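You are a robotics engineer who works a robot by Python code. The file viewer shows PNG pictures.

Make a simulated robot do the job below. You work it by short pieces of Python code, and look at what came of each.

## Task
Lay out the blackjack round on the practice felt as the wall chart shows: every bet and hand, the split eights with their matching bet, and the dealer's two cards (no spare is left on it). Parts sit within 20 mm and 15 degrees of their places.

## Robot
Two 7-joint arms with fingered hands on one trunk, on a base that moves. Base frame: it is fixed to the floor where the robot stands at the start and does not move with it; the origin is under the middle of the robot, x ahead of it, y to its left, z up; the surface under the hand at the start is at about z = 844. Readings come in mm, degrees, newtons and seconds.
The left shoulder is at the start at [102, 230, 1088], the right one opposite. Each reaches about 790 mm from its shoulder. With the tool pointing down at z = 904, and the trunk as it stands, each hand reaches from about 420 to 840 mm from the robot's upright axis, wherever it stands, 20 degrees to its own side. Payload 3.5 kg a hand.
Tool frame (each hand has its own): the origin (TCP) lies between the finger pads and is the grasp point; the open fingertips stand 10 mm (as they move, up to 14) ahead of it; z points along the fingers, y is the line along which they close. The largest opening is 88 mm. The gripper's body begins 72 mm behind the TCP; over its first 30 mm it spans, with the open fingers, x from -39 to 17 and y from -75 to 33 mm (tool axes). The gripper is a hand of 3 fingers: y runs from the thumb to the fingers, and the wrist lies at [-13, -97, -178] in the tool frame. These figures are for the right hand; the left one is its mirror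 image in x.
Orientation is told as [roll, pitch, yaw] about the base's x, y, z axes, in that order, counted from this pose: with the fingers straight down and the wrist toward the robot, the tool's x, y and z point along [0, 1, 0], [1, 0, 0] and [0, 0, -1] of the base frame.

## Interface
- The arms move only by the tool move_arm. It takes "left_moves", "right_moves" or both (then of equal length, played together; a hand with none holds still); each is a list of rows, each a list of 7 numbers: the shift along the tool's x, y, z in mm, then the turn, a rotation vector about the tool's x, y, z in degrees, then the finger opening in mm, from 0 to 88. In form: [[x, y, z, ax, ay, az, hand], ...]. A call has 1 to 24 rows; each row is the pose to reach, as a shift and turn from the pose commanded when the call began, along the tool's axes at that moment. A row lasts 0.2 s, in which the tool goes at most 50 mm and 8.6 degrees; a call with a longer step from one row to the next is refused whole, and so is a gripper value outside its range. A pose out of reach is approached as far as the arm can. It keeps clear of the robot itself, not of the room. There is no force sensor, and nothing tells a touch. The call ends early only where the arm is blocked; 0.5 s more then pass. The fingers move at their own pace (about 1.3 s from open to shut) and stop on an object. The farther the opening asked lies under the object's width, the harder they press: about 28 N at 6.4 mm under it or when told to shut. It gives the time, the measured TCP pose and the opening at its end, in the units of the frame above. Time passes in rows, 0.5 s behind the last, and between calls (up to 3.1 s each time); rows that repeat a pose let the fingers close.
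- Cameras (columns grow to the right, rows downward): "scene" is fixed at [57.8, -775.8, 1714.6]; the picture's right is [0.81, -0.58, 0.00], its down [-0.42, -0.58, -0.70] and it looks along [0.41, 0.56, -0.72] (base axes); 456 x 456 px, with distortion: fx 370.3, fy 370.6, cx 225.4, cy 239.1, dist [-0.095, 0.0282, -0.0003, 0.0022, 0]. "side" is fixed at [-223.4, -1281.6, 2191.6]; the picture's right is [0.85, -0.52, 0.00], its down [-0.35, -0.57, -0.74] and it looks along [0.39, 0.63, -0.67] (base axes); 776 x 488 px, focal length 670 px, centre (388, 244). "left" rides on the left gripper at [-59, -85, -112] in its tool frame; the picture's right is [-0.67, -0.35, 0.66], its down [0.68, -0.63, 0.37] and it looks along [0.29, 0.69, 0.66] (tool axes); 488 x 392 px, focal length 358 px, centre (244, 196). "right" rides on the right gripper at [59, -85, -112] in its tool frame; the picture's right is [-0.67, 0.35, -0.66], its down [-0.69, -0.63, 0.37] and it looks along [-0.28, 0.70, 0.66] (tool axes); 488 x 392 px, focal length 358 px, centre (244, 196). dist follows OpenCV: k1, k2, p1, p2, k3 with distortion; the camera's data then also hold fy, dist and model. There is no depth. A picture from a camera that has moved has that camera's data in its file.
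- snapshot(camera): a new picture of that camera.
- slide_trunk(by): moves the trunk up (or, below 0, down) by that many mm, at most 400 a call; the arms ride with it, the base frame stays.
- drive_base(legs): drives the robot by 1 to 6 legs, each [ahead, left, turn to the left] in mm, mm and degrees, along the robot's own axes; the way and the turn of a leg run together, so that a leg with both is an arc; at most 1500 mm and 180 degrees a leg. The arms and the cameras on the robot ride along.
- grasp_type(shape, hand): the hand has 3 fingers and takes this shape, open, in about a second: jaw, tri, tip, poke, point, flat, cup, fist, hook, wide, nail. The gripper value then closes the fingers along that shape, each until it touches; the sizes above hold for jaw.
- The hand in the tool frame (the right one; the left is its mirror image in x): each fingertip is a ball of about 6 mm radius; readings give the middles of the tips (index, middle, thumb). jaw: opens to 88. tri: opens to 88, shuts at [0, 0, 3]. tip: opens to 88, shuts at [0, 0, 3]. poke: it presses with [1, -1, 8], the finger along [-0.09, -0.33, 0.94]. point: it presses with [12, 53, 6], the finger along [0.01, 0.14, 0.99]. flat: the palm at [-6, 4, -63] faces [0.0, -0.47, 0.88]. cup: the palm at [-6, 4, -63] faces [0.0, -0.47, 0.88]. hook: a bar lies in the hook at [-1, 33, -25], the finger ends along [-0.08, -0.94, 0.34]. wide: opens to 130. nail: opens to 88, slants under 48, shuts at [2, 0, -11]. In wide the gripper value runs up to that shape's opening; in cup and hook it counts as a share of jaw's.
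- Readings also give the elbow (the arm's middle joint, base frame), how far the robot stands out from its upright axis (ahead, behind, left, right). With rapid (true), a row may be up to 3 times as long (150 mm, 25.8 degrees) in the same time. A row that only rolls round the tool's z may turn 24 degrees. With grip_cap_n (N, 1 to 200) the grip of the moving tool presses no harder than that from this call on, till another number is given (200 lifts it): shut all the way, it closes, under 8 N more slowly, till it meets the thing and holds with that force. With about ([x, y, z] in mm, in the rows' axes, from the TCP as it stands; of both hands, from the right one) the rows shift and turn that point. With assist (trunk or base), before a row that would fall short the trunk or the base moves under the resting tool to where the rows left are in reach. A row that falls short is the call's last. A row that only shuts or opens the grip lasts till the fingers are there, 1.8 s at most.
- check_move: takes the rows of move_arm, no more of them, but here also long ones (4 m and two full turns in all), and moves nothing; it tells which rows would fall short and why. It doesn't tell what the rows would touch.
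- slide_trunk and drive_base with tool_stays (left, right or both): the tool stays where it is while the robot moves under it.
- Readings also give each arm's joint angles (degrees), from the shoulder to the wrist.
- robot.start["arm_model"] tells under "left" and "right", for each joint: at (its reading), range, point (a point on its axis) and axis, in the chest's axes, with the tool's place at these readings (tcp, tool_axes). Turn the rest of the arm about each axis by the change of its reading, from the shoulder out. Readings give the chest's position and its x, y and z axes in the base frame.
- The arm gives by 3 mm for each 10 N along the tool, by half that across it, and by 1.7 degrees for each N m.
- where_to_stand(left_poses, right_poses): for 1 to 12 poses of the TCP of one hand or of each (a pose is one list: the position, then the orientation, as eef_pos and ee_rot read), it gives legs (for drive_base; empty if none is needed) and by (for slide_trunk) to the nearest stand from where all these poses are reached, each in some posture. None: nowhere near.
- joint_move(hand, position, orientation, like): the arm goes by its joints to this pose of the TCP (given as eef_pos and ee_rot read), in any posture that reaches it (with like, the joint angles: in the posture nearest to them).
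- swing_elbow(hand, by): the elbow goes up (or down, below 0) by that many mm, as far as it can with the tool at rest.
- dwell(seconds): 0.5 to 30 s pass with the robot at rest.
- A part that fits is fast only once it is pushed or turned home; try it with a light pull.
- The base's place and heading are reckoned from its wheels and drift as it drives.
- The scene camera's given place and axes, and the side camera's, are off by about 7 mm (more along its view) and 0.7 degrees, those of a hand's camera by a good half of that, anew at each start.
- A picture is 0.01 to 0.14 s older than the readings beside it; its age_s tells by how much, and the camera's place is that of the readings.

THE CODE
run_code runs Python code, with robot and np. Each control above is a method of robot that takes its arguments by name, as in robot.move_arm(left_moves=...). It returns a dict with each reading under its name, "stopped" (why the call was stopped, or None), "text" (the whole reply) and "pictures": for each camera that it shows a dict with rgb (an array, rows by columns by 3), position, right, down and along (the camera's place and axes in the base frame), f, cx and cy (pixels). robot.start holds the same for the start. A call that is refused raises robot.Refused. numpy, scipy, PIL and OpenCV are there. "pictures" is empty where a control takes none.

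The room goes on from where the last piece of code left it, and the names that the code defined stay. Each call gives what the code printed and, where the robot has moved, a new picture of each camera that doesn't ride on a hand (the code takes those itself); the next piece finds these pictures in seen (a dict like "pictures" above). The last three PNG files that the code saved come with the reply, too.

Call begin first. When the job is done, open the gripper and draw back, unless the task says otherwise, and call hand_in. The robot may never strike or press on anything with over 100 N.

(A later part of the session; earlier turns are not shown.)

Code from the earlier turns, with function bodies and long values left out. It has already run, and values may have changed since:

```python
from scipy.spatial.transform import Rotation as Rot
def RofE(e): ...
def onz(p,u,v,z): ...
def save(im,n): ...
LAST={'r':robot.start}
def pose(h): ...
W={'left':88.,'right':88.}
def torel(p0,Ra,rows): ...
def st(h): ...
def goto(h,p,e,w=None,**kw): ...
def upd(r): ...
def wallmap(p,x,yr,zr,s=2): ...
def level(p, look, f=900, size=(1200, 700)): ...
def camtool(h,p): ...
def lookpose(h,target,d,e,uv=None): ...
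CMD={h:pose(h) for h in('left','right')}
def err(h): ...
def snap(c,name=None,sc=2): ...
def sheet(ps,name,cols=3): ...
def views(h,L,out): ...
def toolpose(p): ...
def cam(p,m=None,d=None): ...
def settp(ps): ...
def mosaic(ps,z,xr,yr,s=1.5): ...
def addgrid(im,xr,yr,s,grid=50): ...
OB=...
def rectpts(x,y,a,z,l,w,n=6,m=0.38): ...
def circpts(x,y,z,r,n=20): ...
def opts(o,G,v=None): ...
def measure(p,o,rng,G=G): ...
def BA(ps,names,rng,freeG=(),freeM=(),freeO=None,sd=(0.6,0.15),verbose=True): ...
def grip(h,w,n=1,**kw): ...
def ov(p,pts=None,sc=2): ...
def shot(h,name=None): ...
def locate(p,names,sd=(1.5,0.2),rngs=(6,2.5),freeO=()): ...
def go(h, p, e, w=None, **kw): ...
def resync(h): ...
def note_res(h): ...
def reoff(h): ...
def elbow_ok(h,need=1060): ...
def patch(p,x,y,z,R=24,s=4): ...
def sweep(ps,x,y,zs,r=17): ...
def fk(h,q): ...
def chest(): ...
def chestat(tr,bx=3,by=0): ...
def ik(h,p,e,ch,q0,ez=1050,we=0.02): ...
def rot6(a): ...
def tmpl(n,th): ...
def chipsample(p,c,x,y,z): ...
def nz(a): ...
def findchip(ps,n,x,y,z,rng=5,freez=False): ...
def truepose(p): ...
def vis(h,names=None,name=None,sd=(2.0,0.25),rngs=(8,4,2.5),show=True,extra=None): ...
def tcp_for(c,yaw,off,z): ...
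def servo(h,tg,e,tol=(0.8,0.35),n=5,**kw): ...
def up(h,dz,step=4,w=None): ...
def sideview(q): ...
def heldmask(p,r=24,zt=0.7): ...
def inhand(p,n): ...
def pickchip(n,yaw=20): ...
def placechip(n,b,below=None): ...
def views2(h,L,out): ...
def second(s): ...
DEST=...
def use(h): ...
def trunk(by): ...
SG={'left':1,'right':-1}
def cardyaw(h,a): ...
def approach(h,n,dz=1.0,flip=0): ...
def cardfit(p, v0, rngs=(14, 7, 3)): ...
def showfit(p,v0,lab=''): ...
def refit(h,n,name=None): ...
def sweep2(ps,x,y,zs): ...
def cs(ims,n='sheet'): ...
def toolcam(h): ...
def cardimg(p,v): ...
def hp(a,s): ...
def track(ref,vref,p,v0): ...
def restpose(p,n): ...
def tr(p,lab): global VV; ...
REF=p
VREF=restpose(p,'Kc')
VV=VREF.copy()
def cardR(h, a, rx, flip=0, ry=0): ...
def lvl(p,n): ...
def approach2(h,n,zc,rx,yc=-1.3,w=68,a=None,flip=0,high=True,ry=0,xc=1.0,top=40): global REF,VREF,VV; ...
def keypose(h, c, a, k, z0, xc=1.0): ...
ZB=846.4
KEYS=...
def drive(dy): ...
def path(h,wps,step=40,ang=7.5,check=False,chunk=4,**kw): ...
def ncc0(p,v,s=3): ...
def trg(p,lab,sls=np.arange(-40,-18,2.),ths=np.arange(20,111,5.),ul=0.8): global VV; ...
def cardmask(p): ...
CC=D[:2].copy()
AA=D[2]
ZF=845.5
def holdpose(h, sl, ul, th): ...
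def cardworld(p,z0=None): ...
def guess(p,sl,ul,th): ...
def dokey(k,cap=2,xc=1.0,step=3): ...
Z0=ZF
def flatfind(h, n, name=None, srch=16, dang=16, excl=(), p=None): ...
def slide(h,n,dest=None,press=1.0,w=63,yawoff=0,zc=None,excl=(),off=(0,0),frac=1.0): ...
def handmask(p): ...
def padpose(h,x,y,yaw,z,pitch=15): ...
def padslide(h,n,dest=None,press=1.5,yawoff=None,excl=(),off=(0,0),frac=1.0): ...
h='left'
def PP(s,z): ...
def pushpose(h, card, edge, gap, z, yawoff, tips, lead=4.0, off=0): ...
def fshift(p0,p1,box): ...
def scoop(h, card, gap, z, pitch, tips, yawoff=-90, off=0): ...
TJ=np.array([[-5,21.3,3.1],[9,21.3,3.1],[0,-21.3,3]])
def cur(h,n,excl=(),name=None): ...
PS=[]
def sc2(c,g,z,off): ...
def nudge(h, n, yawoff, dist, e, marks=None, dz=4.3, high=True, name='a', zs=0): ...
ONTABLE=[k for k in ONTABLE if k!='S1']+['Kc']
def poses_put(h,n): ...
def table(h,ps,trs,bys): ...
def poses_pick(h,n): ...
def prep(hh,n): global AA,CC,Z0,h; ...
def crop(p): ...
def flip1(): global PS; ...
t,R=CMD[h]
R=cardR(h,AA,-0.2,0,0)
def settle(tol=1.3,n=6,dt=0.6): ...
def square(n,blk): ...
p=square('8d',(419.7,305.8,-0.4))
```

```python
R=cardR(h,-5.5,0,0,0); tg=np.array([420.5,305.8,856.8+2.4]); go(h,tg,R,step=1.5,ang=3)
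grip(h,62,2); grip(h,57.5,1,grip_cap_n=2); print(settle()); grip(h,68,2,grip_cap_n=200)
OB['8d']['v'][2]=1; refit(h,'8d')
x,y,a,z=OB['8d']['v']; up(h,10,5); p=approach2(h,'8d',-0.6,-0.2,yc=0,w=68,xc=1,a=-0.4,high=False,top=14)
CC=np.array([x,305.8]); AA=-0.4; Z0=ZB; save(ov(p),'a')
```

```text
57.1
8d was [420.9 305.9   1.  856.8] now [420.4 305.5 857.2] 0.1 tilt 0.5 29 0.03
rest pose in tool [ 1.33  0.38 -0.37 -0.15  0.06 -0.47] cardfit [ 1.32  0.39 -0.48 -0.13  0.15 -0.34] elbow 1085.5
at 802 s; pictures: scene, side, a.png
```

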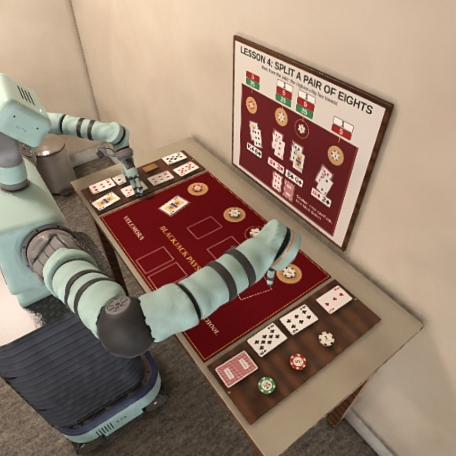

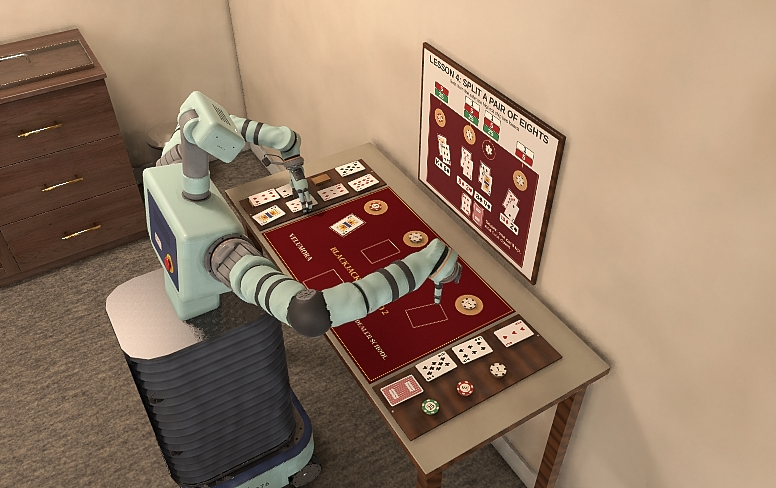

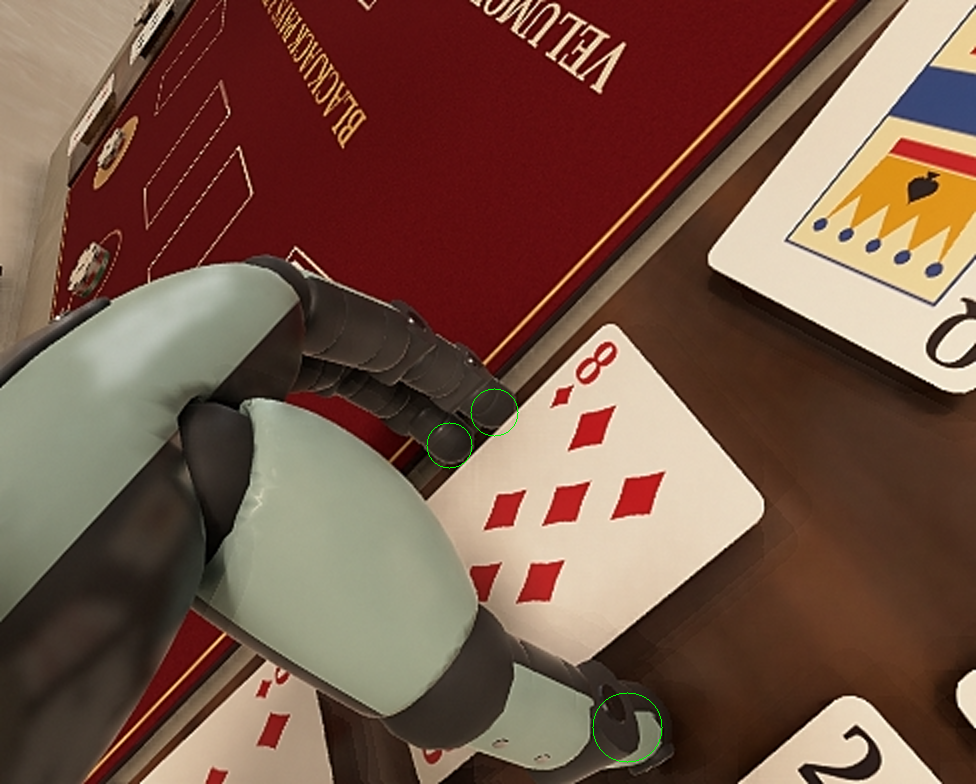

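```python
def wtrack(p,lab):
    # carry the card's last world pose into the new hand pose, then track
    global VV,CW
    t,R=truepose(p); v0=np.r_[R.T@(CW[0]-t),np.degrees(Rot.from_matrix(R.T@CW[1]).as_rotvec())]
    cands=[v0]
    Rc=CW[1]; foot=CW[0]-28.6*Rc[:,1]
    for da in np.arange(-20,31,4.):
        R2=Rc@Rot.from_rotvec([np.radians(-da),0,0]).as_matrix()
        for piv in(0,11):
            for ds in(-3,0,3):
                c2=foot+piv*Rc[:,1]+(28.6-piv)*R2[:,1]+ds*RofE([0,0,cardyaw(h,AA)])[:,1]; cands.append(np.r_[R.T@(c2-t),np.degrees(Rot.from_matrix(R.T@R2).as_rotvec())])
    sc=[ncc0(p,v) for v in cands]; best=max([track(REF,VREF,p,cands[i]) for i in np.argsort(sc)[-2:]],key=lambda a:a[1])
    print(lab,'ncc',round(best[1],2),'w',p['w'],'/',round(W[h],1),end='')
    if best[1]>.6: VV=best[0]; CW=(t+R@VV[:3],R@Rot.from_rotvec(np.radians(VV[3:])).as_matrix()); cardworld(p)
    else: print(' lost')
    return best[1]
def setcw(p):
    global CW
    t,R=truepose(p); CW=(t+R@VV[:3],R@Rot.from_rotvec(np.radians(VV[3:])).as_matrix())
def runkeys(ks,cap=2,lab=''):
    for i,k in enumerate(ks):
        dokey(k,cap=cap); settle(); p=shot(h); PS.append(p); c=wtrack(p,str(k))
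setcw(REF); PS=[]; runkeys(KEYS[:5]); sheet([crop(q) for q in PS],'sheet',3)
```

```text
(-35.5, 7.2, 35, 6.8) ncc 1.0 w 58.5 / 58.5   world: low edge [-28.5  10.4] high edge [28.7 10.1] tilt -0.3 along 0.2 thumb [-35.2   7.8] fingers [35.9  7.4] [37.7  6.2]
(-34, 7.3, 30.5, 6.9) ncc 0.99 w 52.8 / 52.5   world: low edge [-26.8  10.3] high edge [29.7 19.3] tilt 9.0 along -1.0 thumb [-32.8   7.3] fingers [31.   6.5] [35.8  6.3]
(-33.5, 7.5, 27, 7.2) ncc 0.99 w 48.0 / 48.5   world: low edge [-24.9   6.1] high edge [27.  29.9] tilt 24.6 along -1.9 thumb [-31.7   7.5] fingers [25.9  6.8] [28.9  7.6]
(-33, 7.7, 23.5, 15) ncc 0.99 w 44.3 / 45.0   world: low edge [-28.    3.5] high edge [20.8 33.2] tilt 31.3 along -2.3 thumb [-31.3   8.5] fingers [22.6 14.3] [25.9 15.9]
(-33, 7.8, 19.5, 19) ncc 0.98 w 40.6 / 41.7   world: low edge [-32.3   1.6] high edge [16.2 31.9] tilt 31.9 along -2.0 thumb [-31.8   9.3] fingers [20.5 17.7] [19.6 19.5]
at 806 s; pictures: scene, side, sheet.png
```

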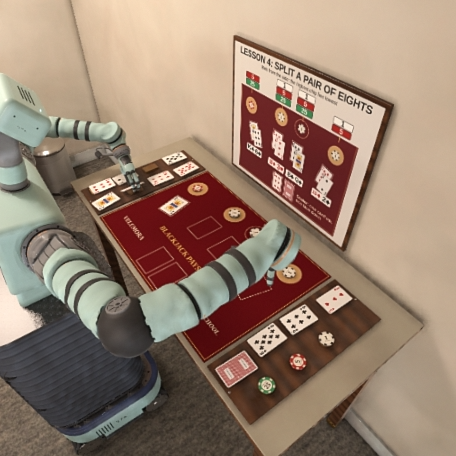

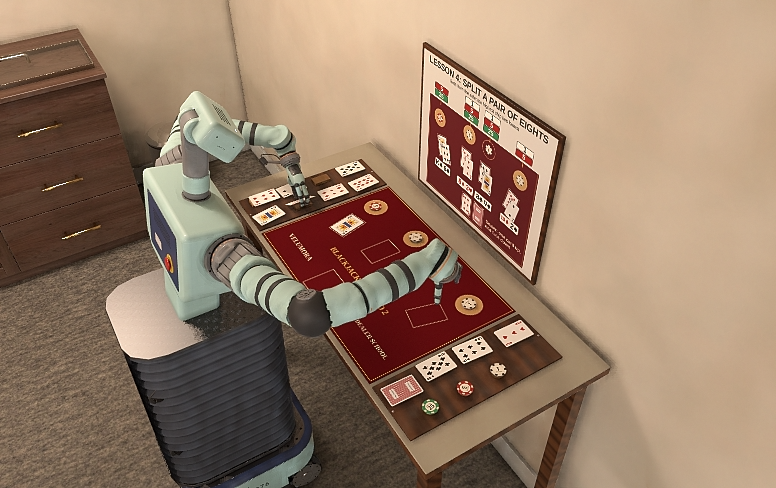

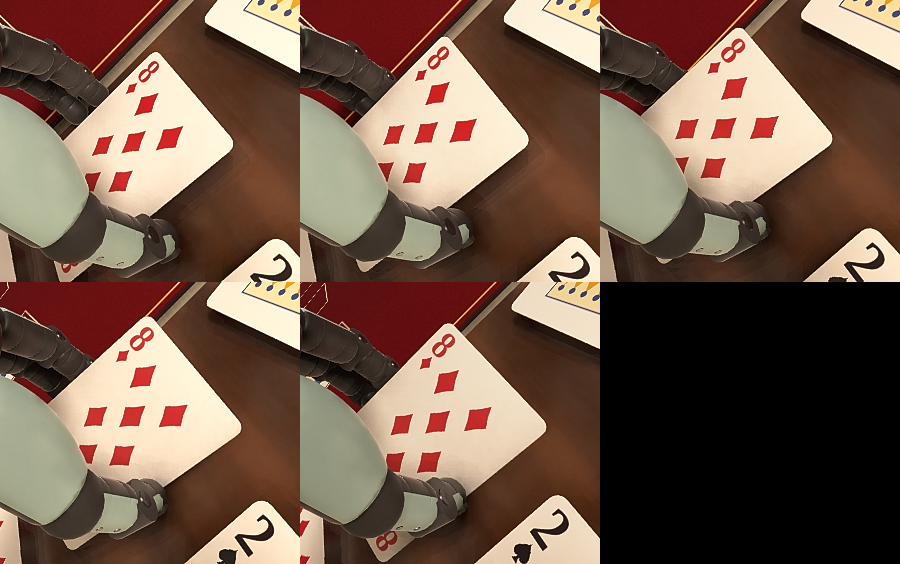

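```python
PS=[]; runkeys([(-32.5,7.8,16.5,19),(-32.5,7.8,13,19),(-32.5,7.9,8,19)]); sheet([crop(q) for q in PS],'sheet',3)
```

```text
(-32.5, 7.8, 16.5, 19) ncc 0.98 w 38.4 / 38.3   world: low edge [-30.8   2.2] high edge [13.6 38.2] tilt 39.1 along -2.1 thumb [-31.3   8.5] fingers [15.3 18.3] [17.7 19. ]
(-32.5, 7.8, 13, 19) ncc 0.98 w 36.4 / 34.9   world: low edge [-29.5   2.1] high edge [ 9.9 43.5] tilt 46.4 along -2.3 thumb [-31.2   9.2] fingers [11.2 19.2] [14.7 18.2]
(-32.5, 7.9, 8, 19) ncc 0.98 w 35.0 / 30.0   world: low edge [-30.5   2. ] high edge [ 6.6 45.6] tilt 49.6 along -2.5 thumb [-32.6   7.8] fingers [ 8.5 19.8] [10.9 19.5]
at 810 s; pictures: scene, side, sheet.png
```

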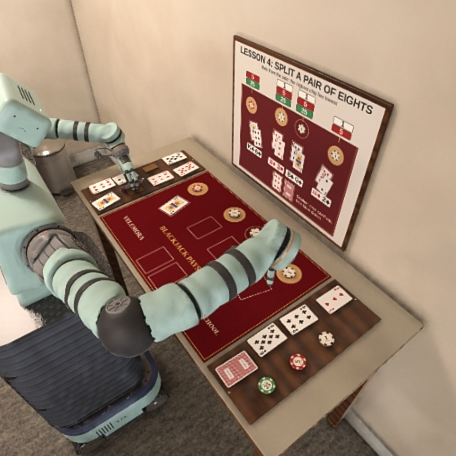

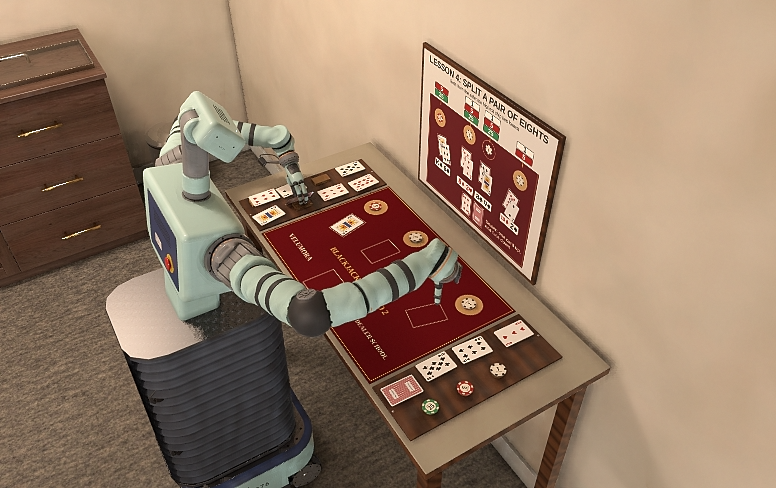

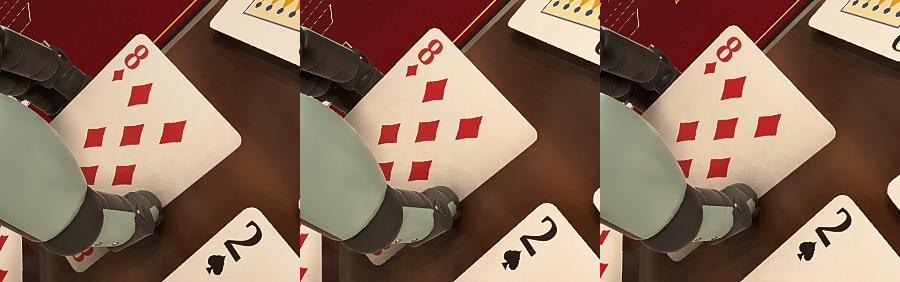

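```python
PS=[]
for i in range(2):
    upd(robot.dwell(seconds=1.0)); p=shot(h); PS.append(p); wtrack(p,'wait')
save(ov(p),'a')
```

```text
wait ncc 0.98 w 35.0 / 30.0   world: low edge [-30.5   2. ] high edge [ 6.6 45.6] tilt 49.6 along -2.5 thumb [-32.6   7.8] fingers [ 8.5 19.8] [10.9 19.5]
wait ncc 0.98 w 35.0 / 30.0   world: low edge [-30.5   2. ] high edge [ 6.6 45.6] tilt 49.6 along -2.5 thumb [-32.6   7.8] fingers [ 8.5 19.8] [10.9 19.5]
at 812 s; pictures: scene, side, a.png
```

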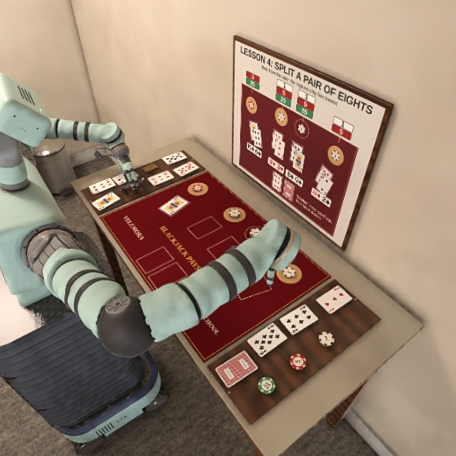

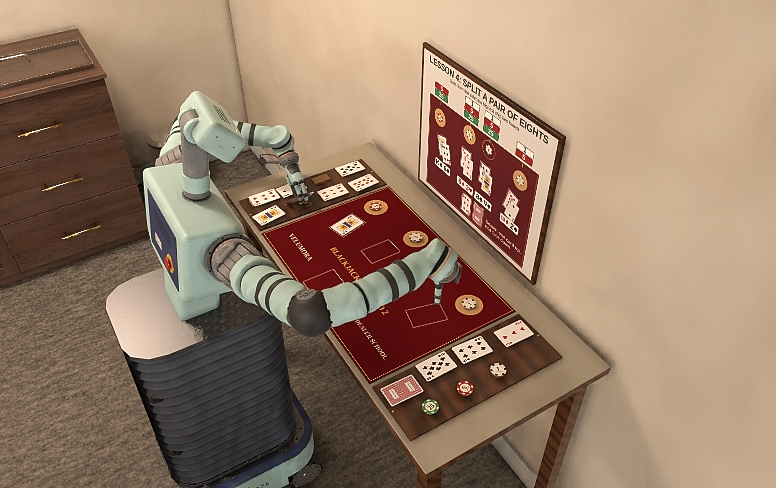

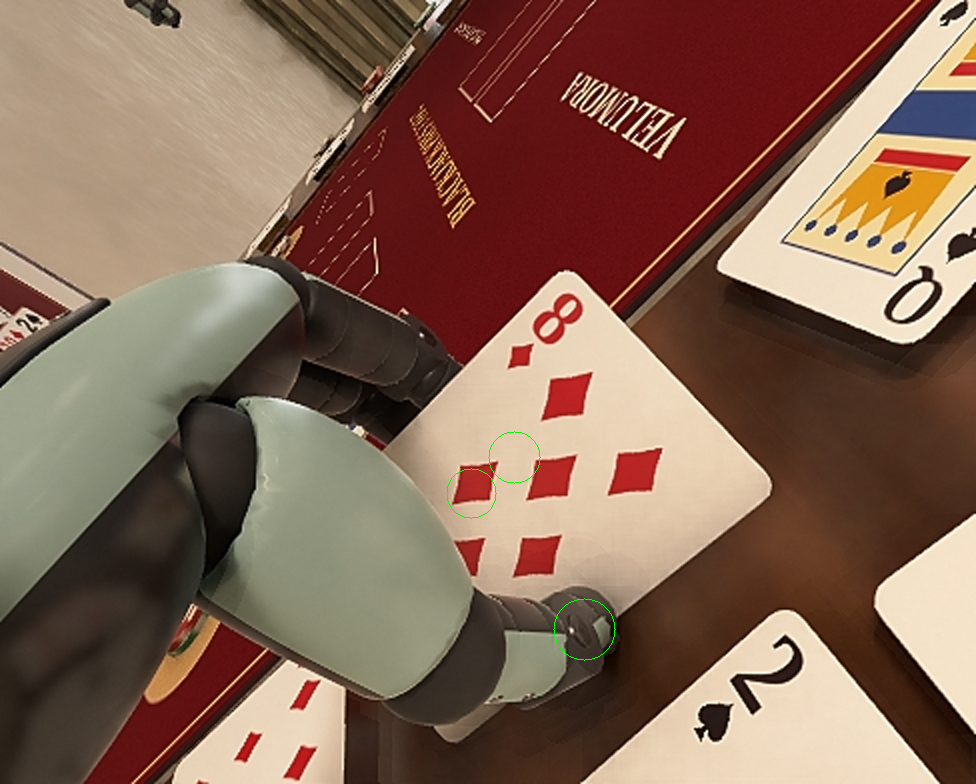

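```python
PS=[]; runkeys([(-31.5,10.5,6,20.5),(-31,13,1,21.5)]); sheet([crop(q) for q in PS],'sheet',3)
```

```text
(-31.5, 10.5, 6, 20.5) ncc 0.98 w 28.1 / 26.8   world: low edge [-28.9   2.4] high edge [ 4.2 49.1] tilt 54.6 along -2.9 thumb [-29.1  12.3] fingers [ 5.3 20.6] [ 8.  20.7]
(-31, 13, 1, 21.5) ncc 0.97 w 21.4 / 21.1   world: low edge [-29.3   2.4] high edge [-0.6 51.8] tilt 59.8 along -2.0 thumb [-29.4  13.3] fingers [ 0.5 20.7] [ 2.6 22.2]
at 815 s; pictures: scene, side, sheet.png
```

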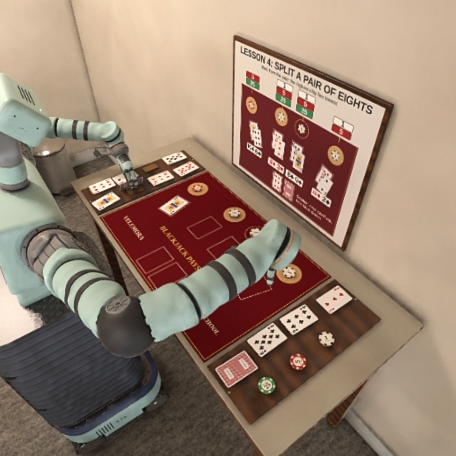

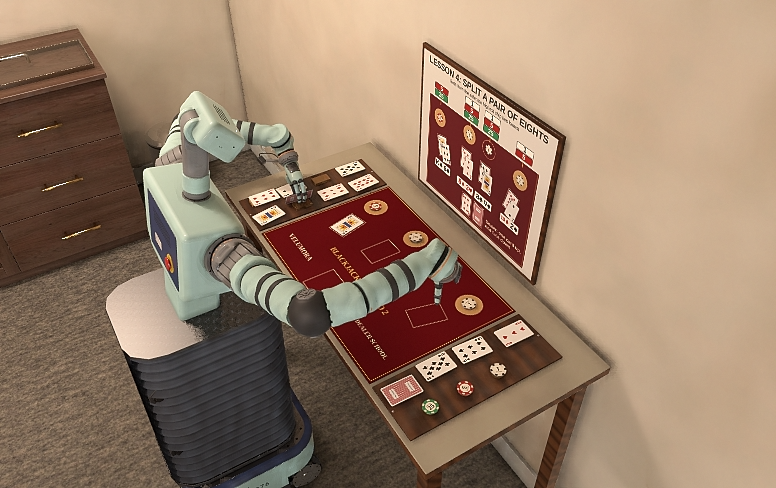

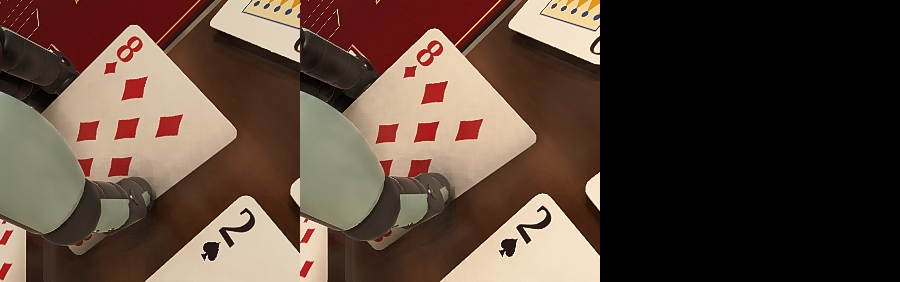

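```python
PS=[]; runkeys([(-31,15,-5,21.5),(-30,17.5,-11,21)],cap=2); runkeys([(-28.5,20.5,-16.5,20.5)],cap=4)
grip(h,0,3,grip_cap_n=4); settle(); p=shot(h); PS.append(p); wtrack(p,'shut')
up(h,15,5); p=shot(h); PS.append(p); tr(p,'lift')
sheet([crop(q) for q in PS],'sheet',3)
```

```text
(-31, 15, -5, 21.5) ncc 0.97 w 14.6 / 14.8   world: low edge [-29.7   1.8] high edge [-5.1 53.4] tilt 64.3 along -2.7 thumb [-30.1  16.5] fingers [-4.8 21.2] [-5.2 21.2]
(-30, 17.5, -11, 21) ncc 0.97 w 8.4 / 7.3   world: low edge [-29.8   1.5] high edge [-8.  54.3] tilt 67.3 along -2.6 thumb [-29.1  17.9] fingers [-10.5  20.7] [-10.   21.2]
(-28.5, 20.5, -16.5, 20.5) ncc 0.97 w 0.2 / 0.0   world: low edge [-25.1   2.5] high edge [-20.   59.5] tilt 84.8 along -2.0 thumb [-27.9  20.3] fingers [-17.6  20.5] [-19.6  20. ]
shut ncc 0.97 w 0.2 / 0   world: low edge [-24.2   2.5] high edge [-19.2  59.4] tilt 84.7 along -1.6 thumb [-26.7  20.8] fingers [-17.2  19.7] [-19.6  20. ]
lift v [ -0.55   0.85  -7.67 -84.43   9.06 -10.9 ] ncc 0.973 finger edge y,z [  3.3 -36.1] thumb edge [-1.6 20.8] w 0.2 tips [[5.5, 3.7], [2.7, 3.0], [-4.6, 2.3]]
at 822 s; pictures: scene, side, sheet.png
```

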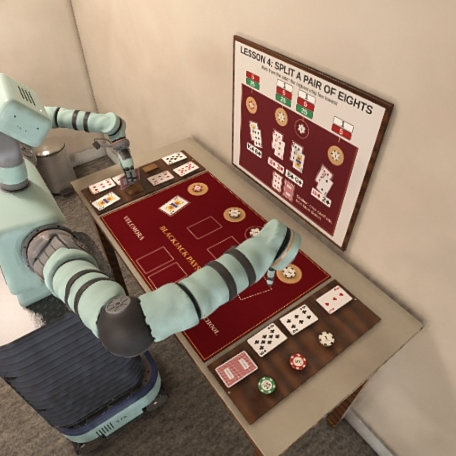

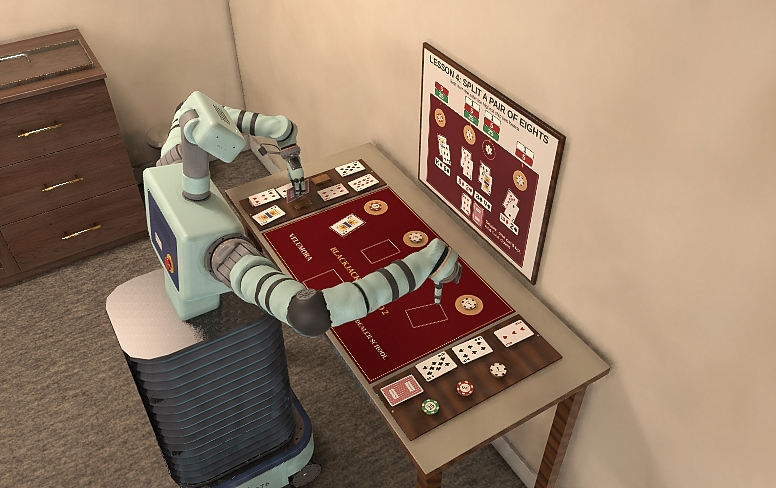

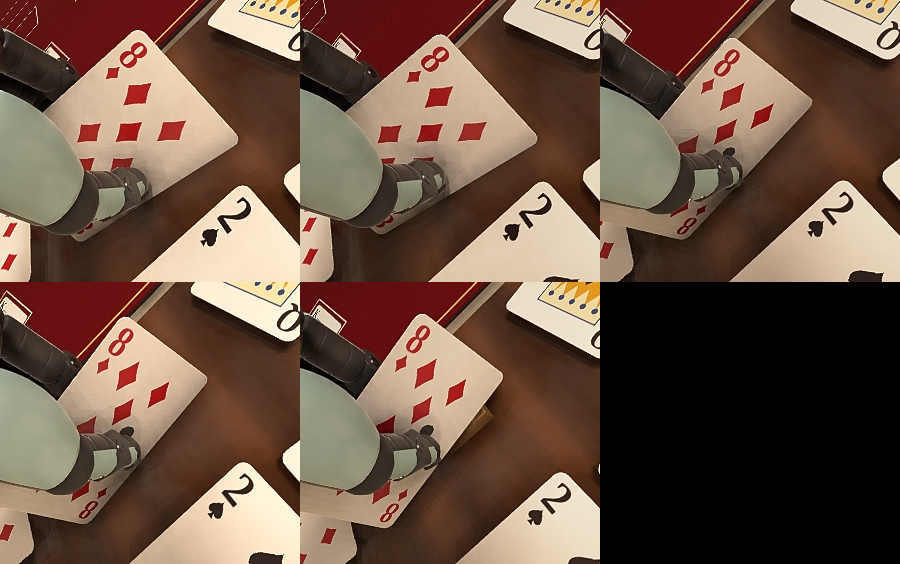

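```python
def carry(n,marks=None,sl=-27.5):
    global CC,AA,Z0
    CC=np.array(DEST[n][:2]); AA=DEST[n][2]; Z0=ZF; marks=marks or ONTABLE
    if CMD[h][0][2]<940: up(h,945-CMD[h][0][2],20)
    go(h,*holdpose(h,sl,80,78),step=30); elbow_ok(h,1075); p=vis(h,marks,extra=cardmask,rngs=(20,12,6,3),sd=(4,.5)); tr(p,'over')
    go(h,*holdpose(h,sl,35,78),step=16); p=vis(h,marks,extra=cardmask,show=False)
    go(h,*holdpose(h,sl,12,78),step=10); p=vis(h,marks,extra=cardmask,show=False)
    go(h,*holdpose(h,sl,5,78),step=4); p=vis(h,marks,extra=cardmask,name='a'); tr(p,'low'); cardworld(p); print(LAST['r'][h+'_elbow']); return p
ONTABLE=[k for k in ONTABLE if k!='8d']
p=carry('8d')
```

```text
vis [523.71  11.75 943.27] [  -1.36    6.6  -102.63] read [525.5  15.8 942.4] n 48 med 0.07 sd [0.32 0.15 0.69] w 0.2
over v [  0.25   1.93  -6.45 -83.94   9.18 -10.92] ncc 0.983 finger edge y,z [  4.6 -34.9] thumb edge [-0.8 22. ] w 0.2 tips [[5.5, 3.7], [2.7, 3.0], [-4.6, 2.3]]
vis [525.16  13.63 871.88] [  -0.89    6.27 -102.67] read [526.8  17.5 871.7] n 30 med 0.03 sd [0.34 0.33 0.71] w 0.2
low v [  0.17   1.68  -6.76 -84.1    9.5  -10.89] ncc 0.975 finger edge y,z [  4.3 -35.2] thumb edge [-1.  21.7] w 0.2 tips [[5.5, 3.7], [2.7, 3.0], [-4.6, 2.3]]
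   world: low edge [-28.2   4.9] high edge [-16.5  60.9] tilt 78.2 along 0.3 thumb [-29.4  24.6] fingers [-20.9  22.2] [-20.4  23. ]
[378.6, 317.4, 1063.2]
at 831 s; pictures: scene, side, a.png
```

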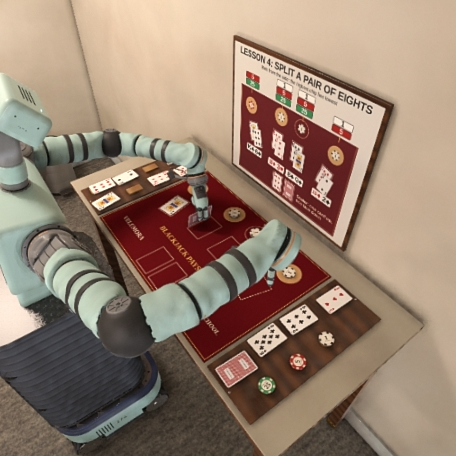

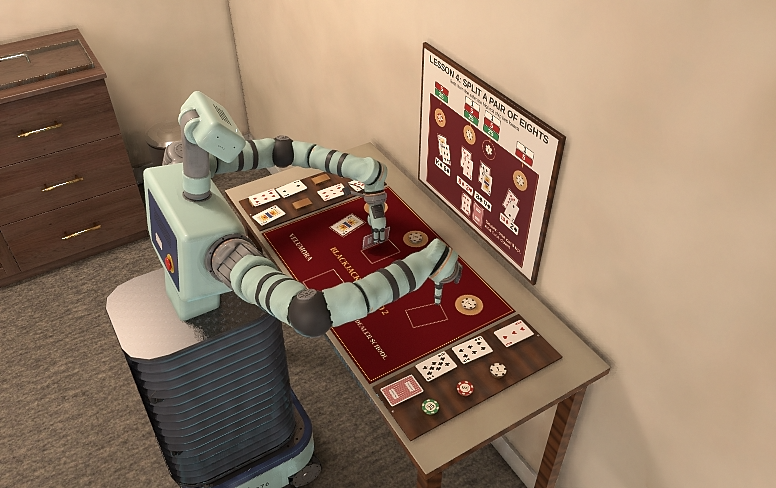

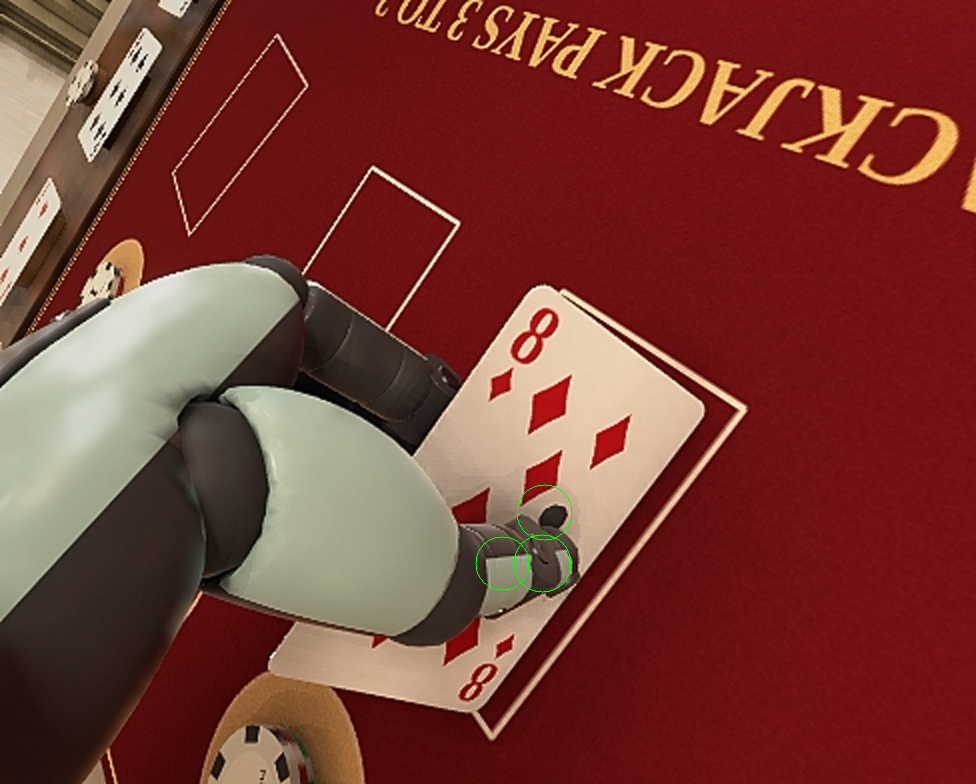

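```python
def key2(k,step=2.5,cap=200):
    t,R,w=keypose(h,CC,AA,k,Z0)
    if abs(w-W[h])<3: w=W[h]
    go(h,t,R,w,step=step,ang=4,grip_cap_n=cap)
def look(lab):
    p=shot(h); PS.append(p); return wtrack(p,lab)
PS=[]
go(h,*holdpose(h,-28,0,78),step=1.5); p=shot(h); setcw(p); look('down')
t,R=CMD[h]; path(h,[(t+2*R[:,1],R,4)]); settle(); look('loose')
for k in[(-32,17,-12,16.5),(-32.5,10,-12.5,10.5),(-32.5,4.8,-12.5,7.6)]:
    key2(k); look(str(k))
sheet([crop(q) for q in PS],'sheet',3)
```

```text
down ncc 0.97 w 0.2 / 0   world: low edge [-28.3   0.6] high edge [-16.7  56.6] tilt 78.2 along -0.0 thumb [-29.1  19.7] fingers [-20.7  17.3] [-20.  18.]
loose ncc 0.97 w 2.9 / 4   world: low edge [-28.   -0.7] high edge [-13.2  54.5] tilt 75.1 along -0.6 thumb [-31.4  18.8] fingers [-17.1  16.8] [-12.7  15.1]
(-32, 17, -12, 16.5) ncc 0.97 w 6.9 / 8.0   world: low edge [-36.7  -1.2] high edge [-2.7 44.7] tilt 53.3 along -0.9 thumb [-32.2  17.2] fingers [-12.8  16.2] [-12.2  14.5]
(-32.5, 10, -12.5, 10.5) ncc 0.97 w 7.0 / 8.0   world: low edge [-30.7  -1.1] high edge [-4.3 49.5] tilt 62.3 along -1.2 thumb [-32.7  10.2] fingers [-13.3  10.2] [-12.6   8.5]
(-32.5, 4.8, -12.5, 7.6) ncc 0.94 w 7.2 / 8.0   world: low edge [-27.5  -2.9] high edge [-9.3 51.2] tilt 71.3 along -0.7 thumb [-32.6   5. ] fingers [-13.3   7.2] [-12.4   5.6]
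at 837 s; pictures: scene, side, sheet.png
```

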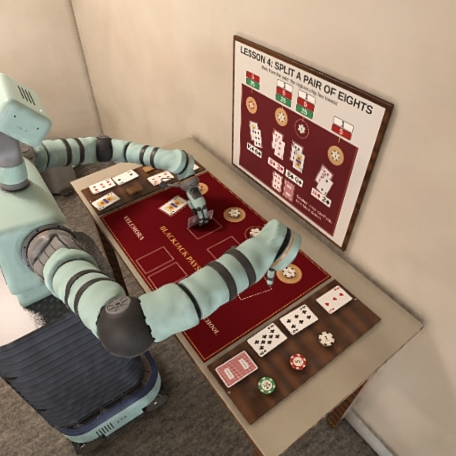

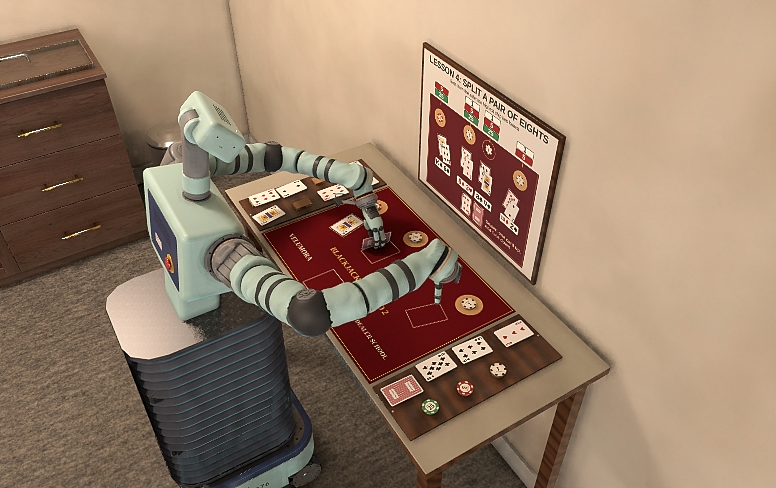

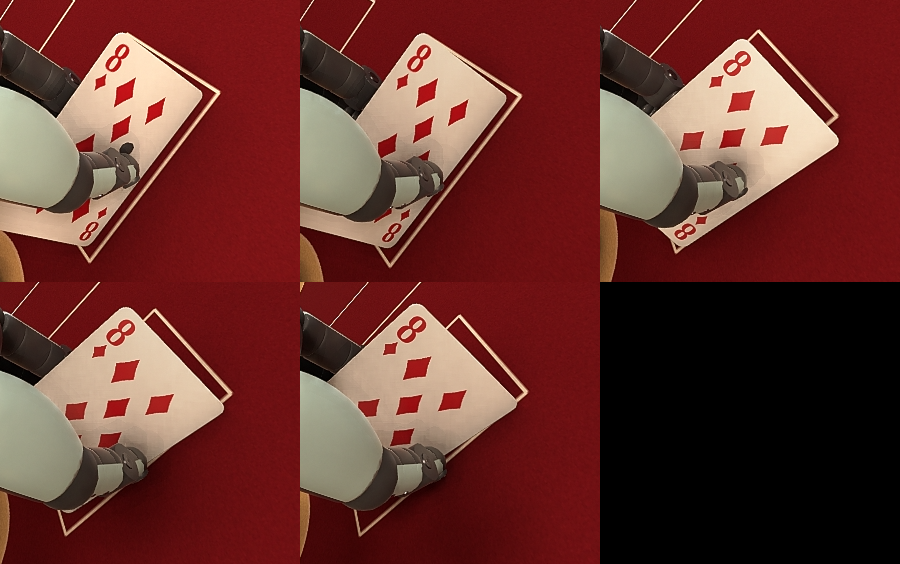

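```python
PS=[]
for k in[(-32.3,4.9,-7,7.8),(-32.2,4.9,-1,8.2),(-32,4.9,5,8.5),(-32,4.9,11,8.5)]:
    key2(k,step=1.5); look(str(k))
sheet([crop(q) for q in PS],'sheet',4)
```

```text
(-32.3, 4.9, -7, 7.8) ncc 0.96 w 14.3 / 13.5   world: low edge [-29.5  -2.6] high edge [-2.9 48. ] tilt 62.0 along -1.3 thumb [-32.6   5.1] fingers [-7.3  7.9] [-7.6  6.1]
(-32.2, 4.9, -1, 8.2) ncc 0.97 w 19.9 / 19.4   world: low edge [-30.5  -2.3] high edge [ 2.9 43.9] tilt 53.9 along -2.0 thumb [-34.6   5.4] fingers [-1.5  7.9] [-0.7  6.8]
(-32, 4.9, 5, 8.5) ncc 0.97 w 26.1 / 25.2   world: low edge [-30.6  -2.1] high edge [ 9.2 38.6] tilt 45.3 along -2.1 thumb [-32.9   5.6] fingers [4.5 8. ] [5.6 7. ]
(-32, 4.9, 11, 8.5) ncc 0.97 w 31.8 / 31.2   world: low edge [-30.3  -2.5] high edge [13.4 33.8] tilt 39.4 along -2.6 thumb [-34.3   3.6] fingers [11.7  8.3] [10.7  6.5]
at 841 s; pictures: scene, side, sheet.png
```

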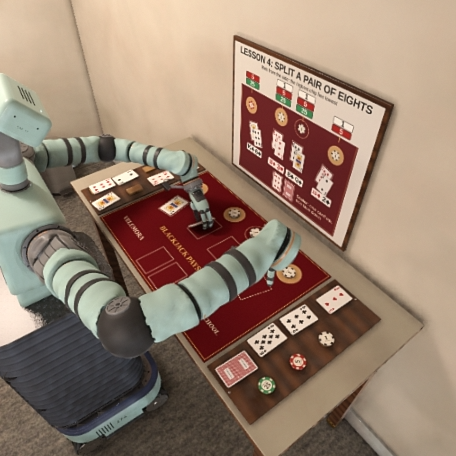

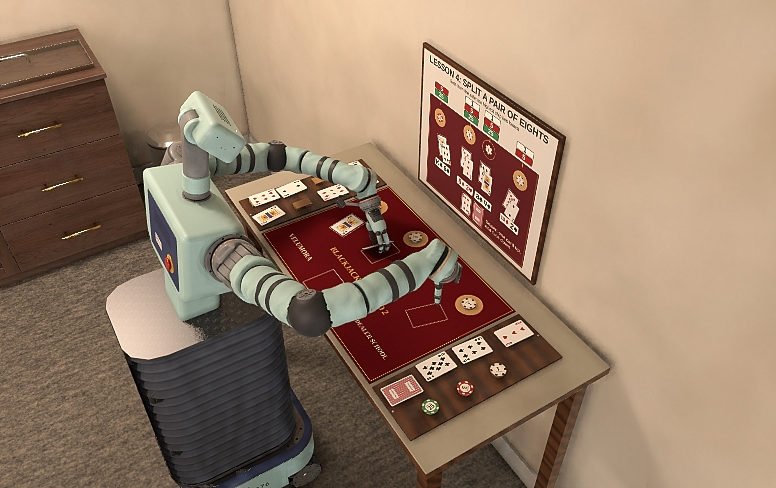

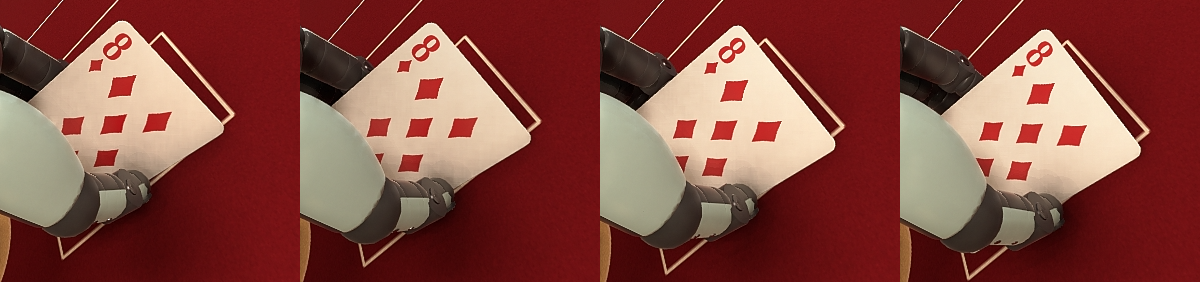

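```python
PS=[]
for k in[(-32,4.9,17,8.5),(-32,4.9,23,8.5),(-32,4.9,29,8.5),(-32,4.9,35,8.5),(-32,4.9,41,8.5)]:
    key2(k,step=1.5); look(str(k))
key2((-36,9,43,11),step=2); up(h,60,15)
OB['8d']['v']=np.array([*DEST['8d'],845.9]); flatfind(h,'8d','a',excl=('S2',),srch=14,dang=14)
sheet([crop(q) for q in PS],'sheet',3)
```

```text
(-32, 4.9, 17, 8.5) ncc 0.97 w 36.5 / 37.1   world: low edge [-32.2  -2.1] high edge [17.1 25.5] tilt 28.8 along -2.6 thumb [-34.2   4.3] fingers [16.8  8. ] [16.3  7.2]
(-32, 4.9, 23, 8.5) ncc 0.97 w 42.8 / 43.1   world: low edge [-33.1  -1.7] high edge [20.3 16.8] tilt 18.9 along -3.1 thumb [-33.9   4.1] fingers [22.6  8.6] [22.4  7.8]
(-32, 4.9, 29, 8.5) ncc 0.97 w 49.3 / 49.1   world: low edge [-34.2  -1.4] high edge [22.4 -1.4] tilt 0.0 along -3.0 thumb [-33.9   6.2] fingers [29.4  8.6] [29.7  7.3]
(-32, 4.9, 35, 8.5) ncc 0.97 w 55.0 / 55.1   world: low edge [-34.7  -1. ] high edge [21.8 -1.1] tilt -0.1 along -2.8 thumb [-34.    5.5] fingers [35.3  8. ] [36.5  7.1]
(-32, 4.9, 41, 8.5) ncc 0.97 w 63.0 / 61.1   world: low edge [-34.8  -1.3] high edge [21.8 -1.4] tilt -0.1 along -2.9 thumb [-34.3   4.6] fingers [40.7  8.3] [40.6  6.8]
8d at [521.8  -4.3  -8.7 845.9] error [-2.9  6.8 -8.9] pts 16 med 0.15
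at 848 s; pictures: scene, side, a.png, sheet.png
```

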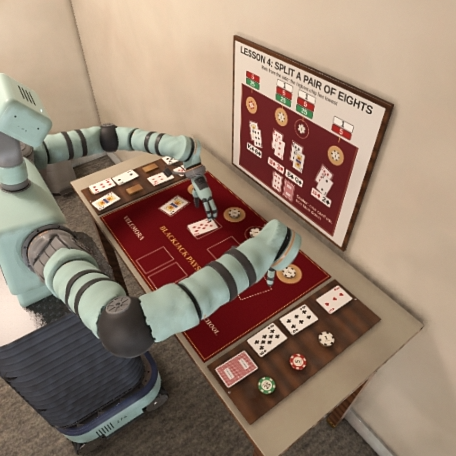

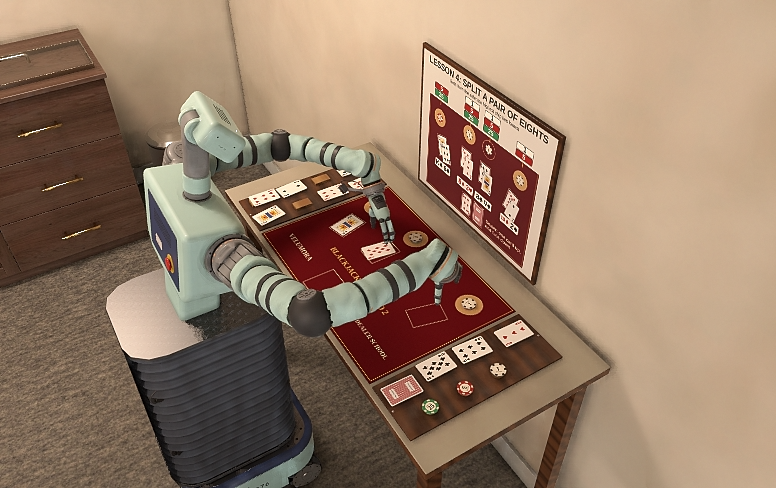

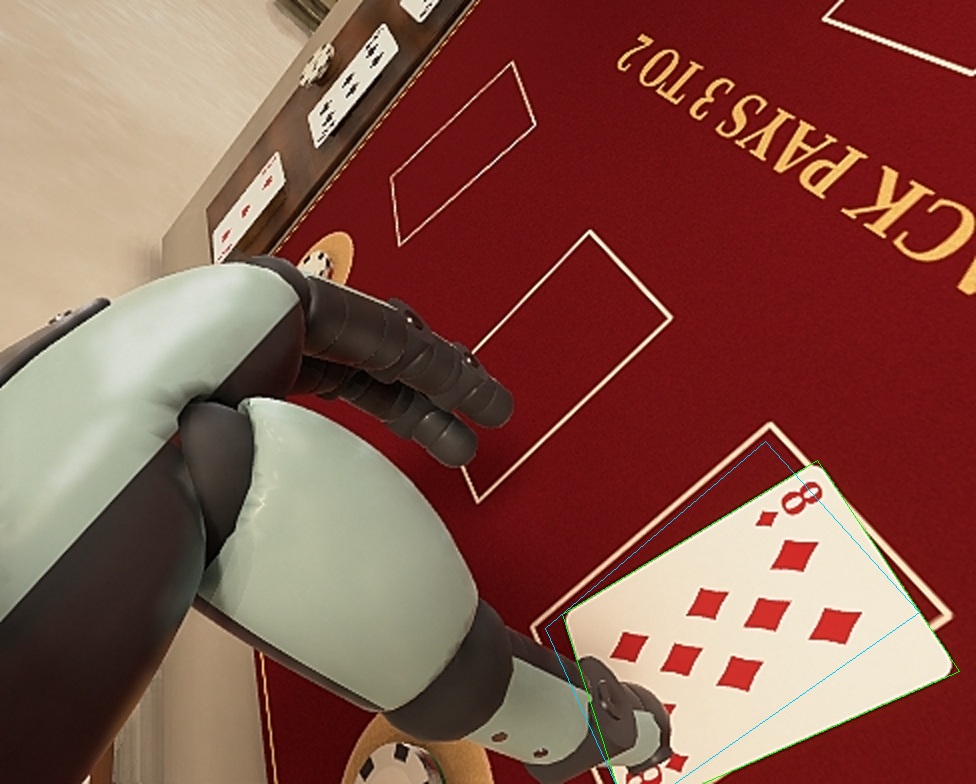

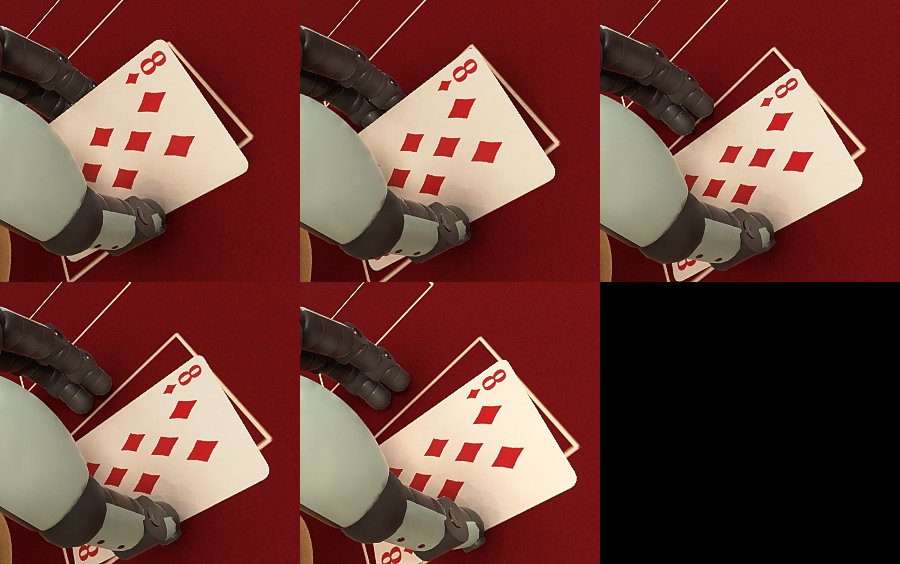

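```python
def park(hh):
    by=LAST['r']['robot x, y, heading'][1]
    if CMD[hh][0][2]<950: up(hh,960-CMD[hh][0][2],25)
    goto(hh,[470,by+SG[hh]*400,1040],[0,0,-45*SG[hh]],step=40); print('parked',pose(hh)[0],LAST['r'][hh+'_elbow'])
park('left')
ONTABLE=[k for k in ONTABLE if k!='S2']
h='right'; use(h); resync(h)
go(h,[490,-200,1000],[0,10,60],30,step=40); print(LAST['r']['right_elbow'],LAST['r']['right_joint angles'])
c=OB['8d']['v'][:3]; t,R=scoop(h,c,10,ZF+65,30,TJ*[-1,1,1],yawoff=90,off=29); print(path(h,[(t,R,30)],check=True)['text'][:200])
go(h,t,R,step=30); elbow_ok(h,1075); vis(h,ONTABLE+['8d'],rngs=(20,12,6,3),sd=(4,.5),name='a'); print(LAST['r']['right_elbow'],LAST['r']['right_joint angles'])
```

```text
parked [ 470.8  469.9 1039.1] [127.5, 593.0, 1211.7]
[237.1, -424.5, 1130.2] [64.2, 78.3, -37.4, 105.5, 128.6, -92.6, 9.4]
every row is in reach
right fingertips at the last pose, as now bent (base frame): [[491.0, 41.0, 911.0], [505.0, 38.0, 911.0], [490.0, 3.0, 932.0]]
vis [490.11  21.75 922.71] [-1.58 30.   80.11] read [494.4  24.3 923.6] n 45 med 0.29 sd [0.42 0.33 0.48] w 29.3
[377.6, -231.4, 1105.6] [87.3, 35.7, -64.0, 88.9, 118.9, -107.4, 22.9]
at 859 s; pictures: scene, side, a.png
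```

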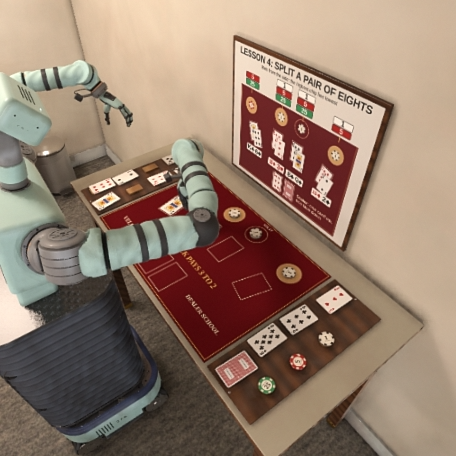

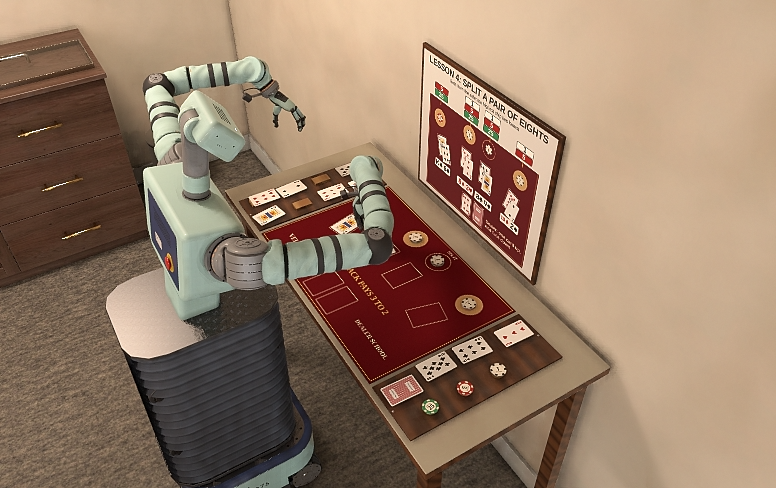

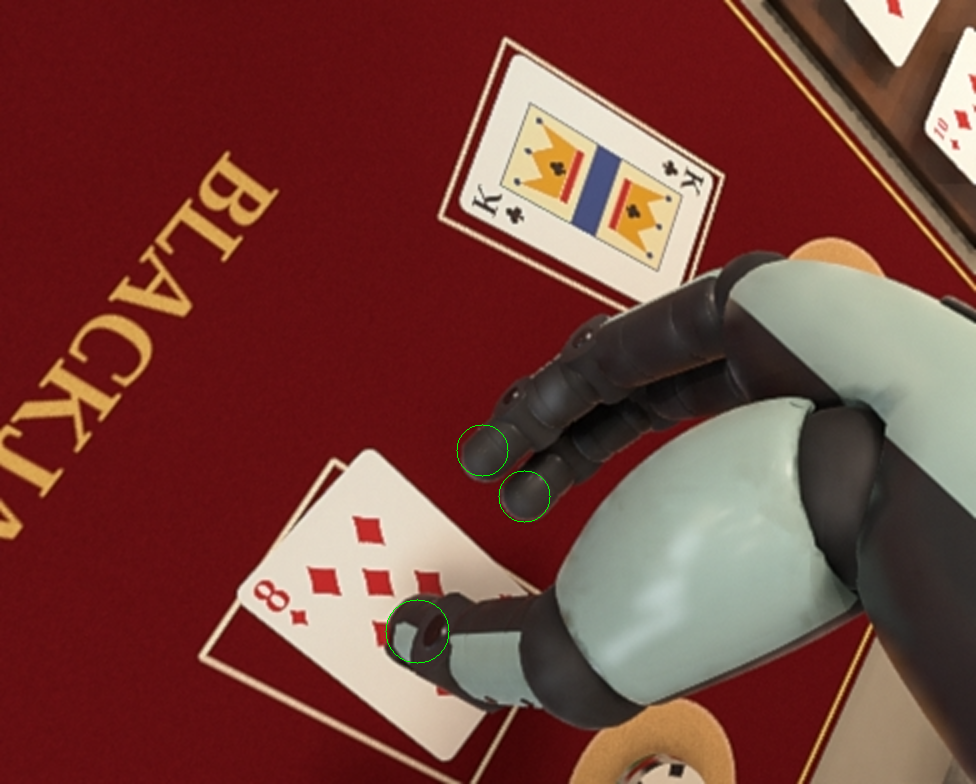

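```python
resync(h); p=vis(h,ONTABLE+['S1'],rngs=(16,10,5,2.5),sd=(4,.5)); flatfind(h,'8d','a',p=p,srch=8,dang=8); flatfind(h,'Kc',None,p=p,srch=5,dang=4)
```

```text
vis [490.93  20.96 925.18] [-0.13 30.06 80.86] read [494.4  24.3 923.6] n 41 med 0.07 sd [0.42 0.36 0.95] w 29.3
8d at [521.6  -5.1  -8.8 845.9] error [-3.   6.  -8.9] pts 12 med 0.17
Kc at [499.1 146.9  13.8 845.9] error [-0.2  1.4 -0.4] pts 14 med 0.04
at 859 s; pictures: a.png
```

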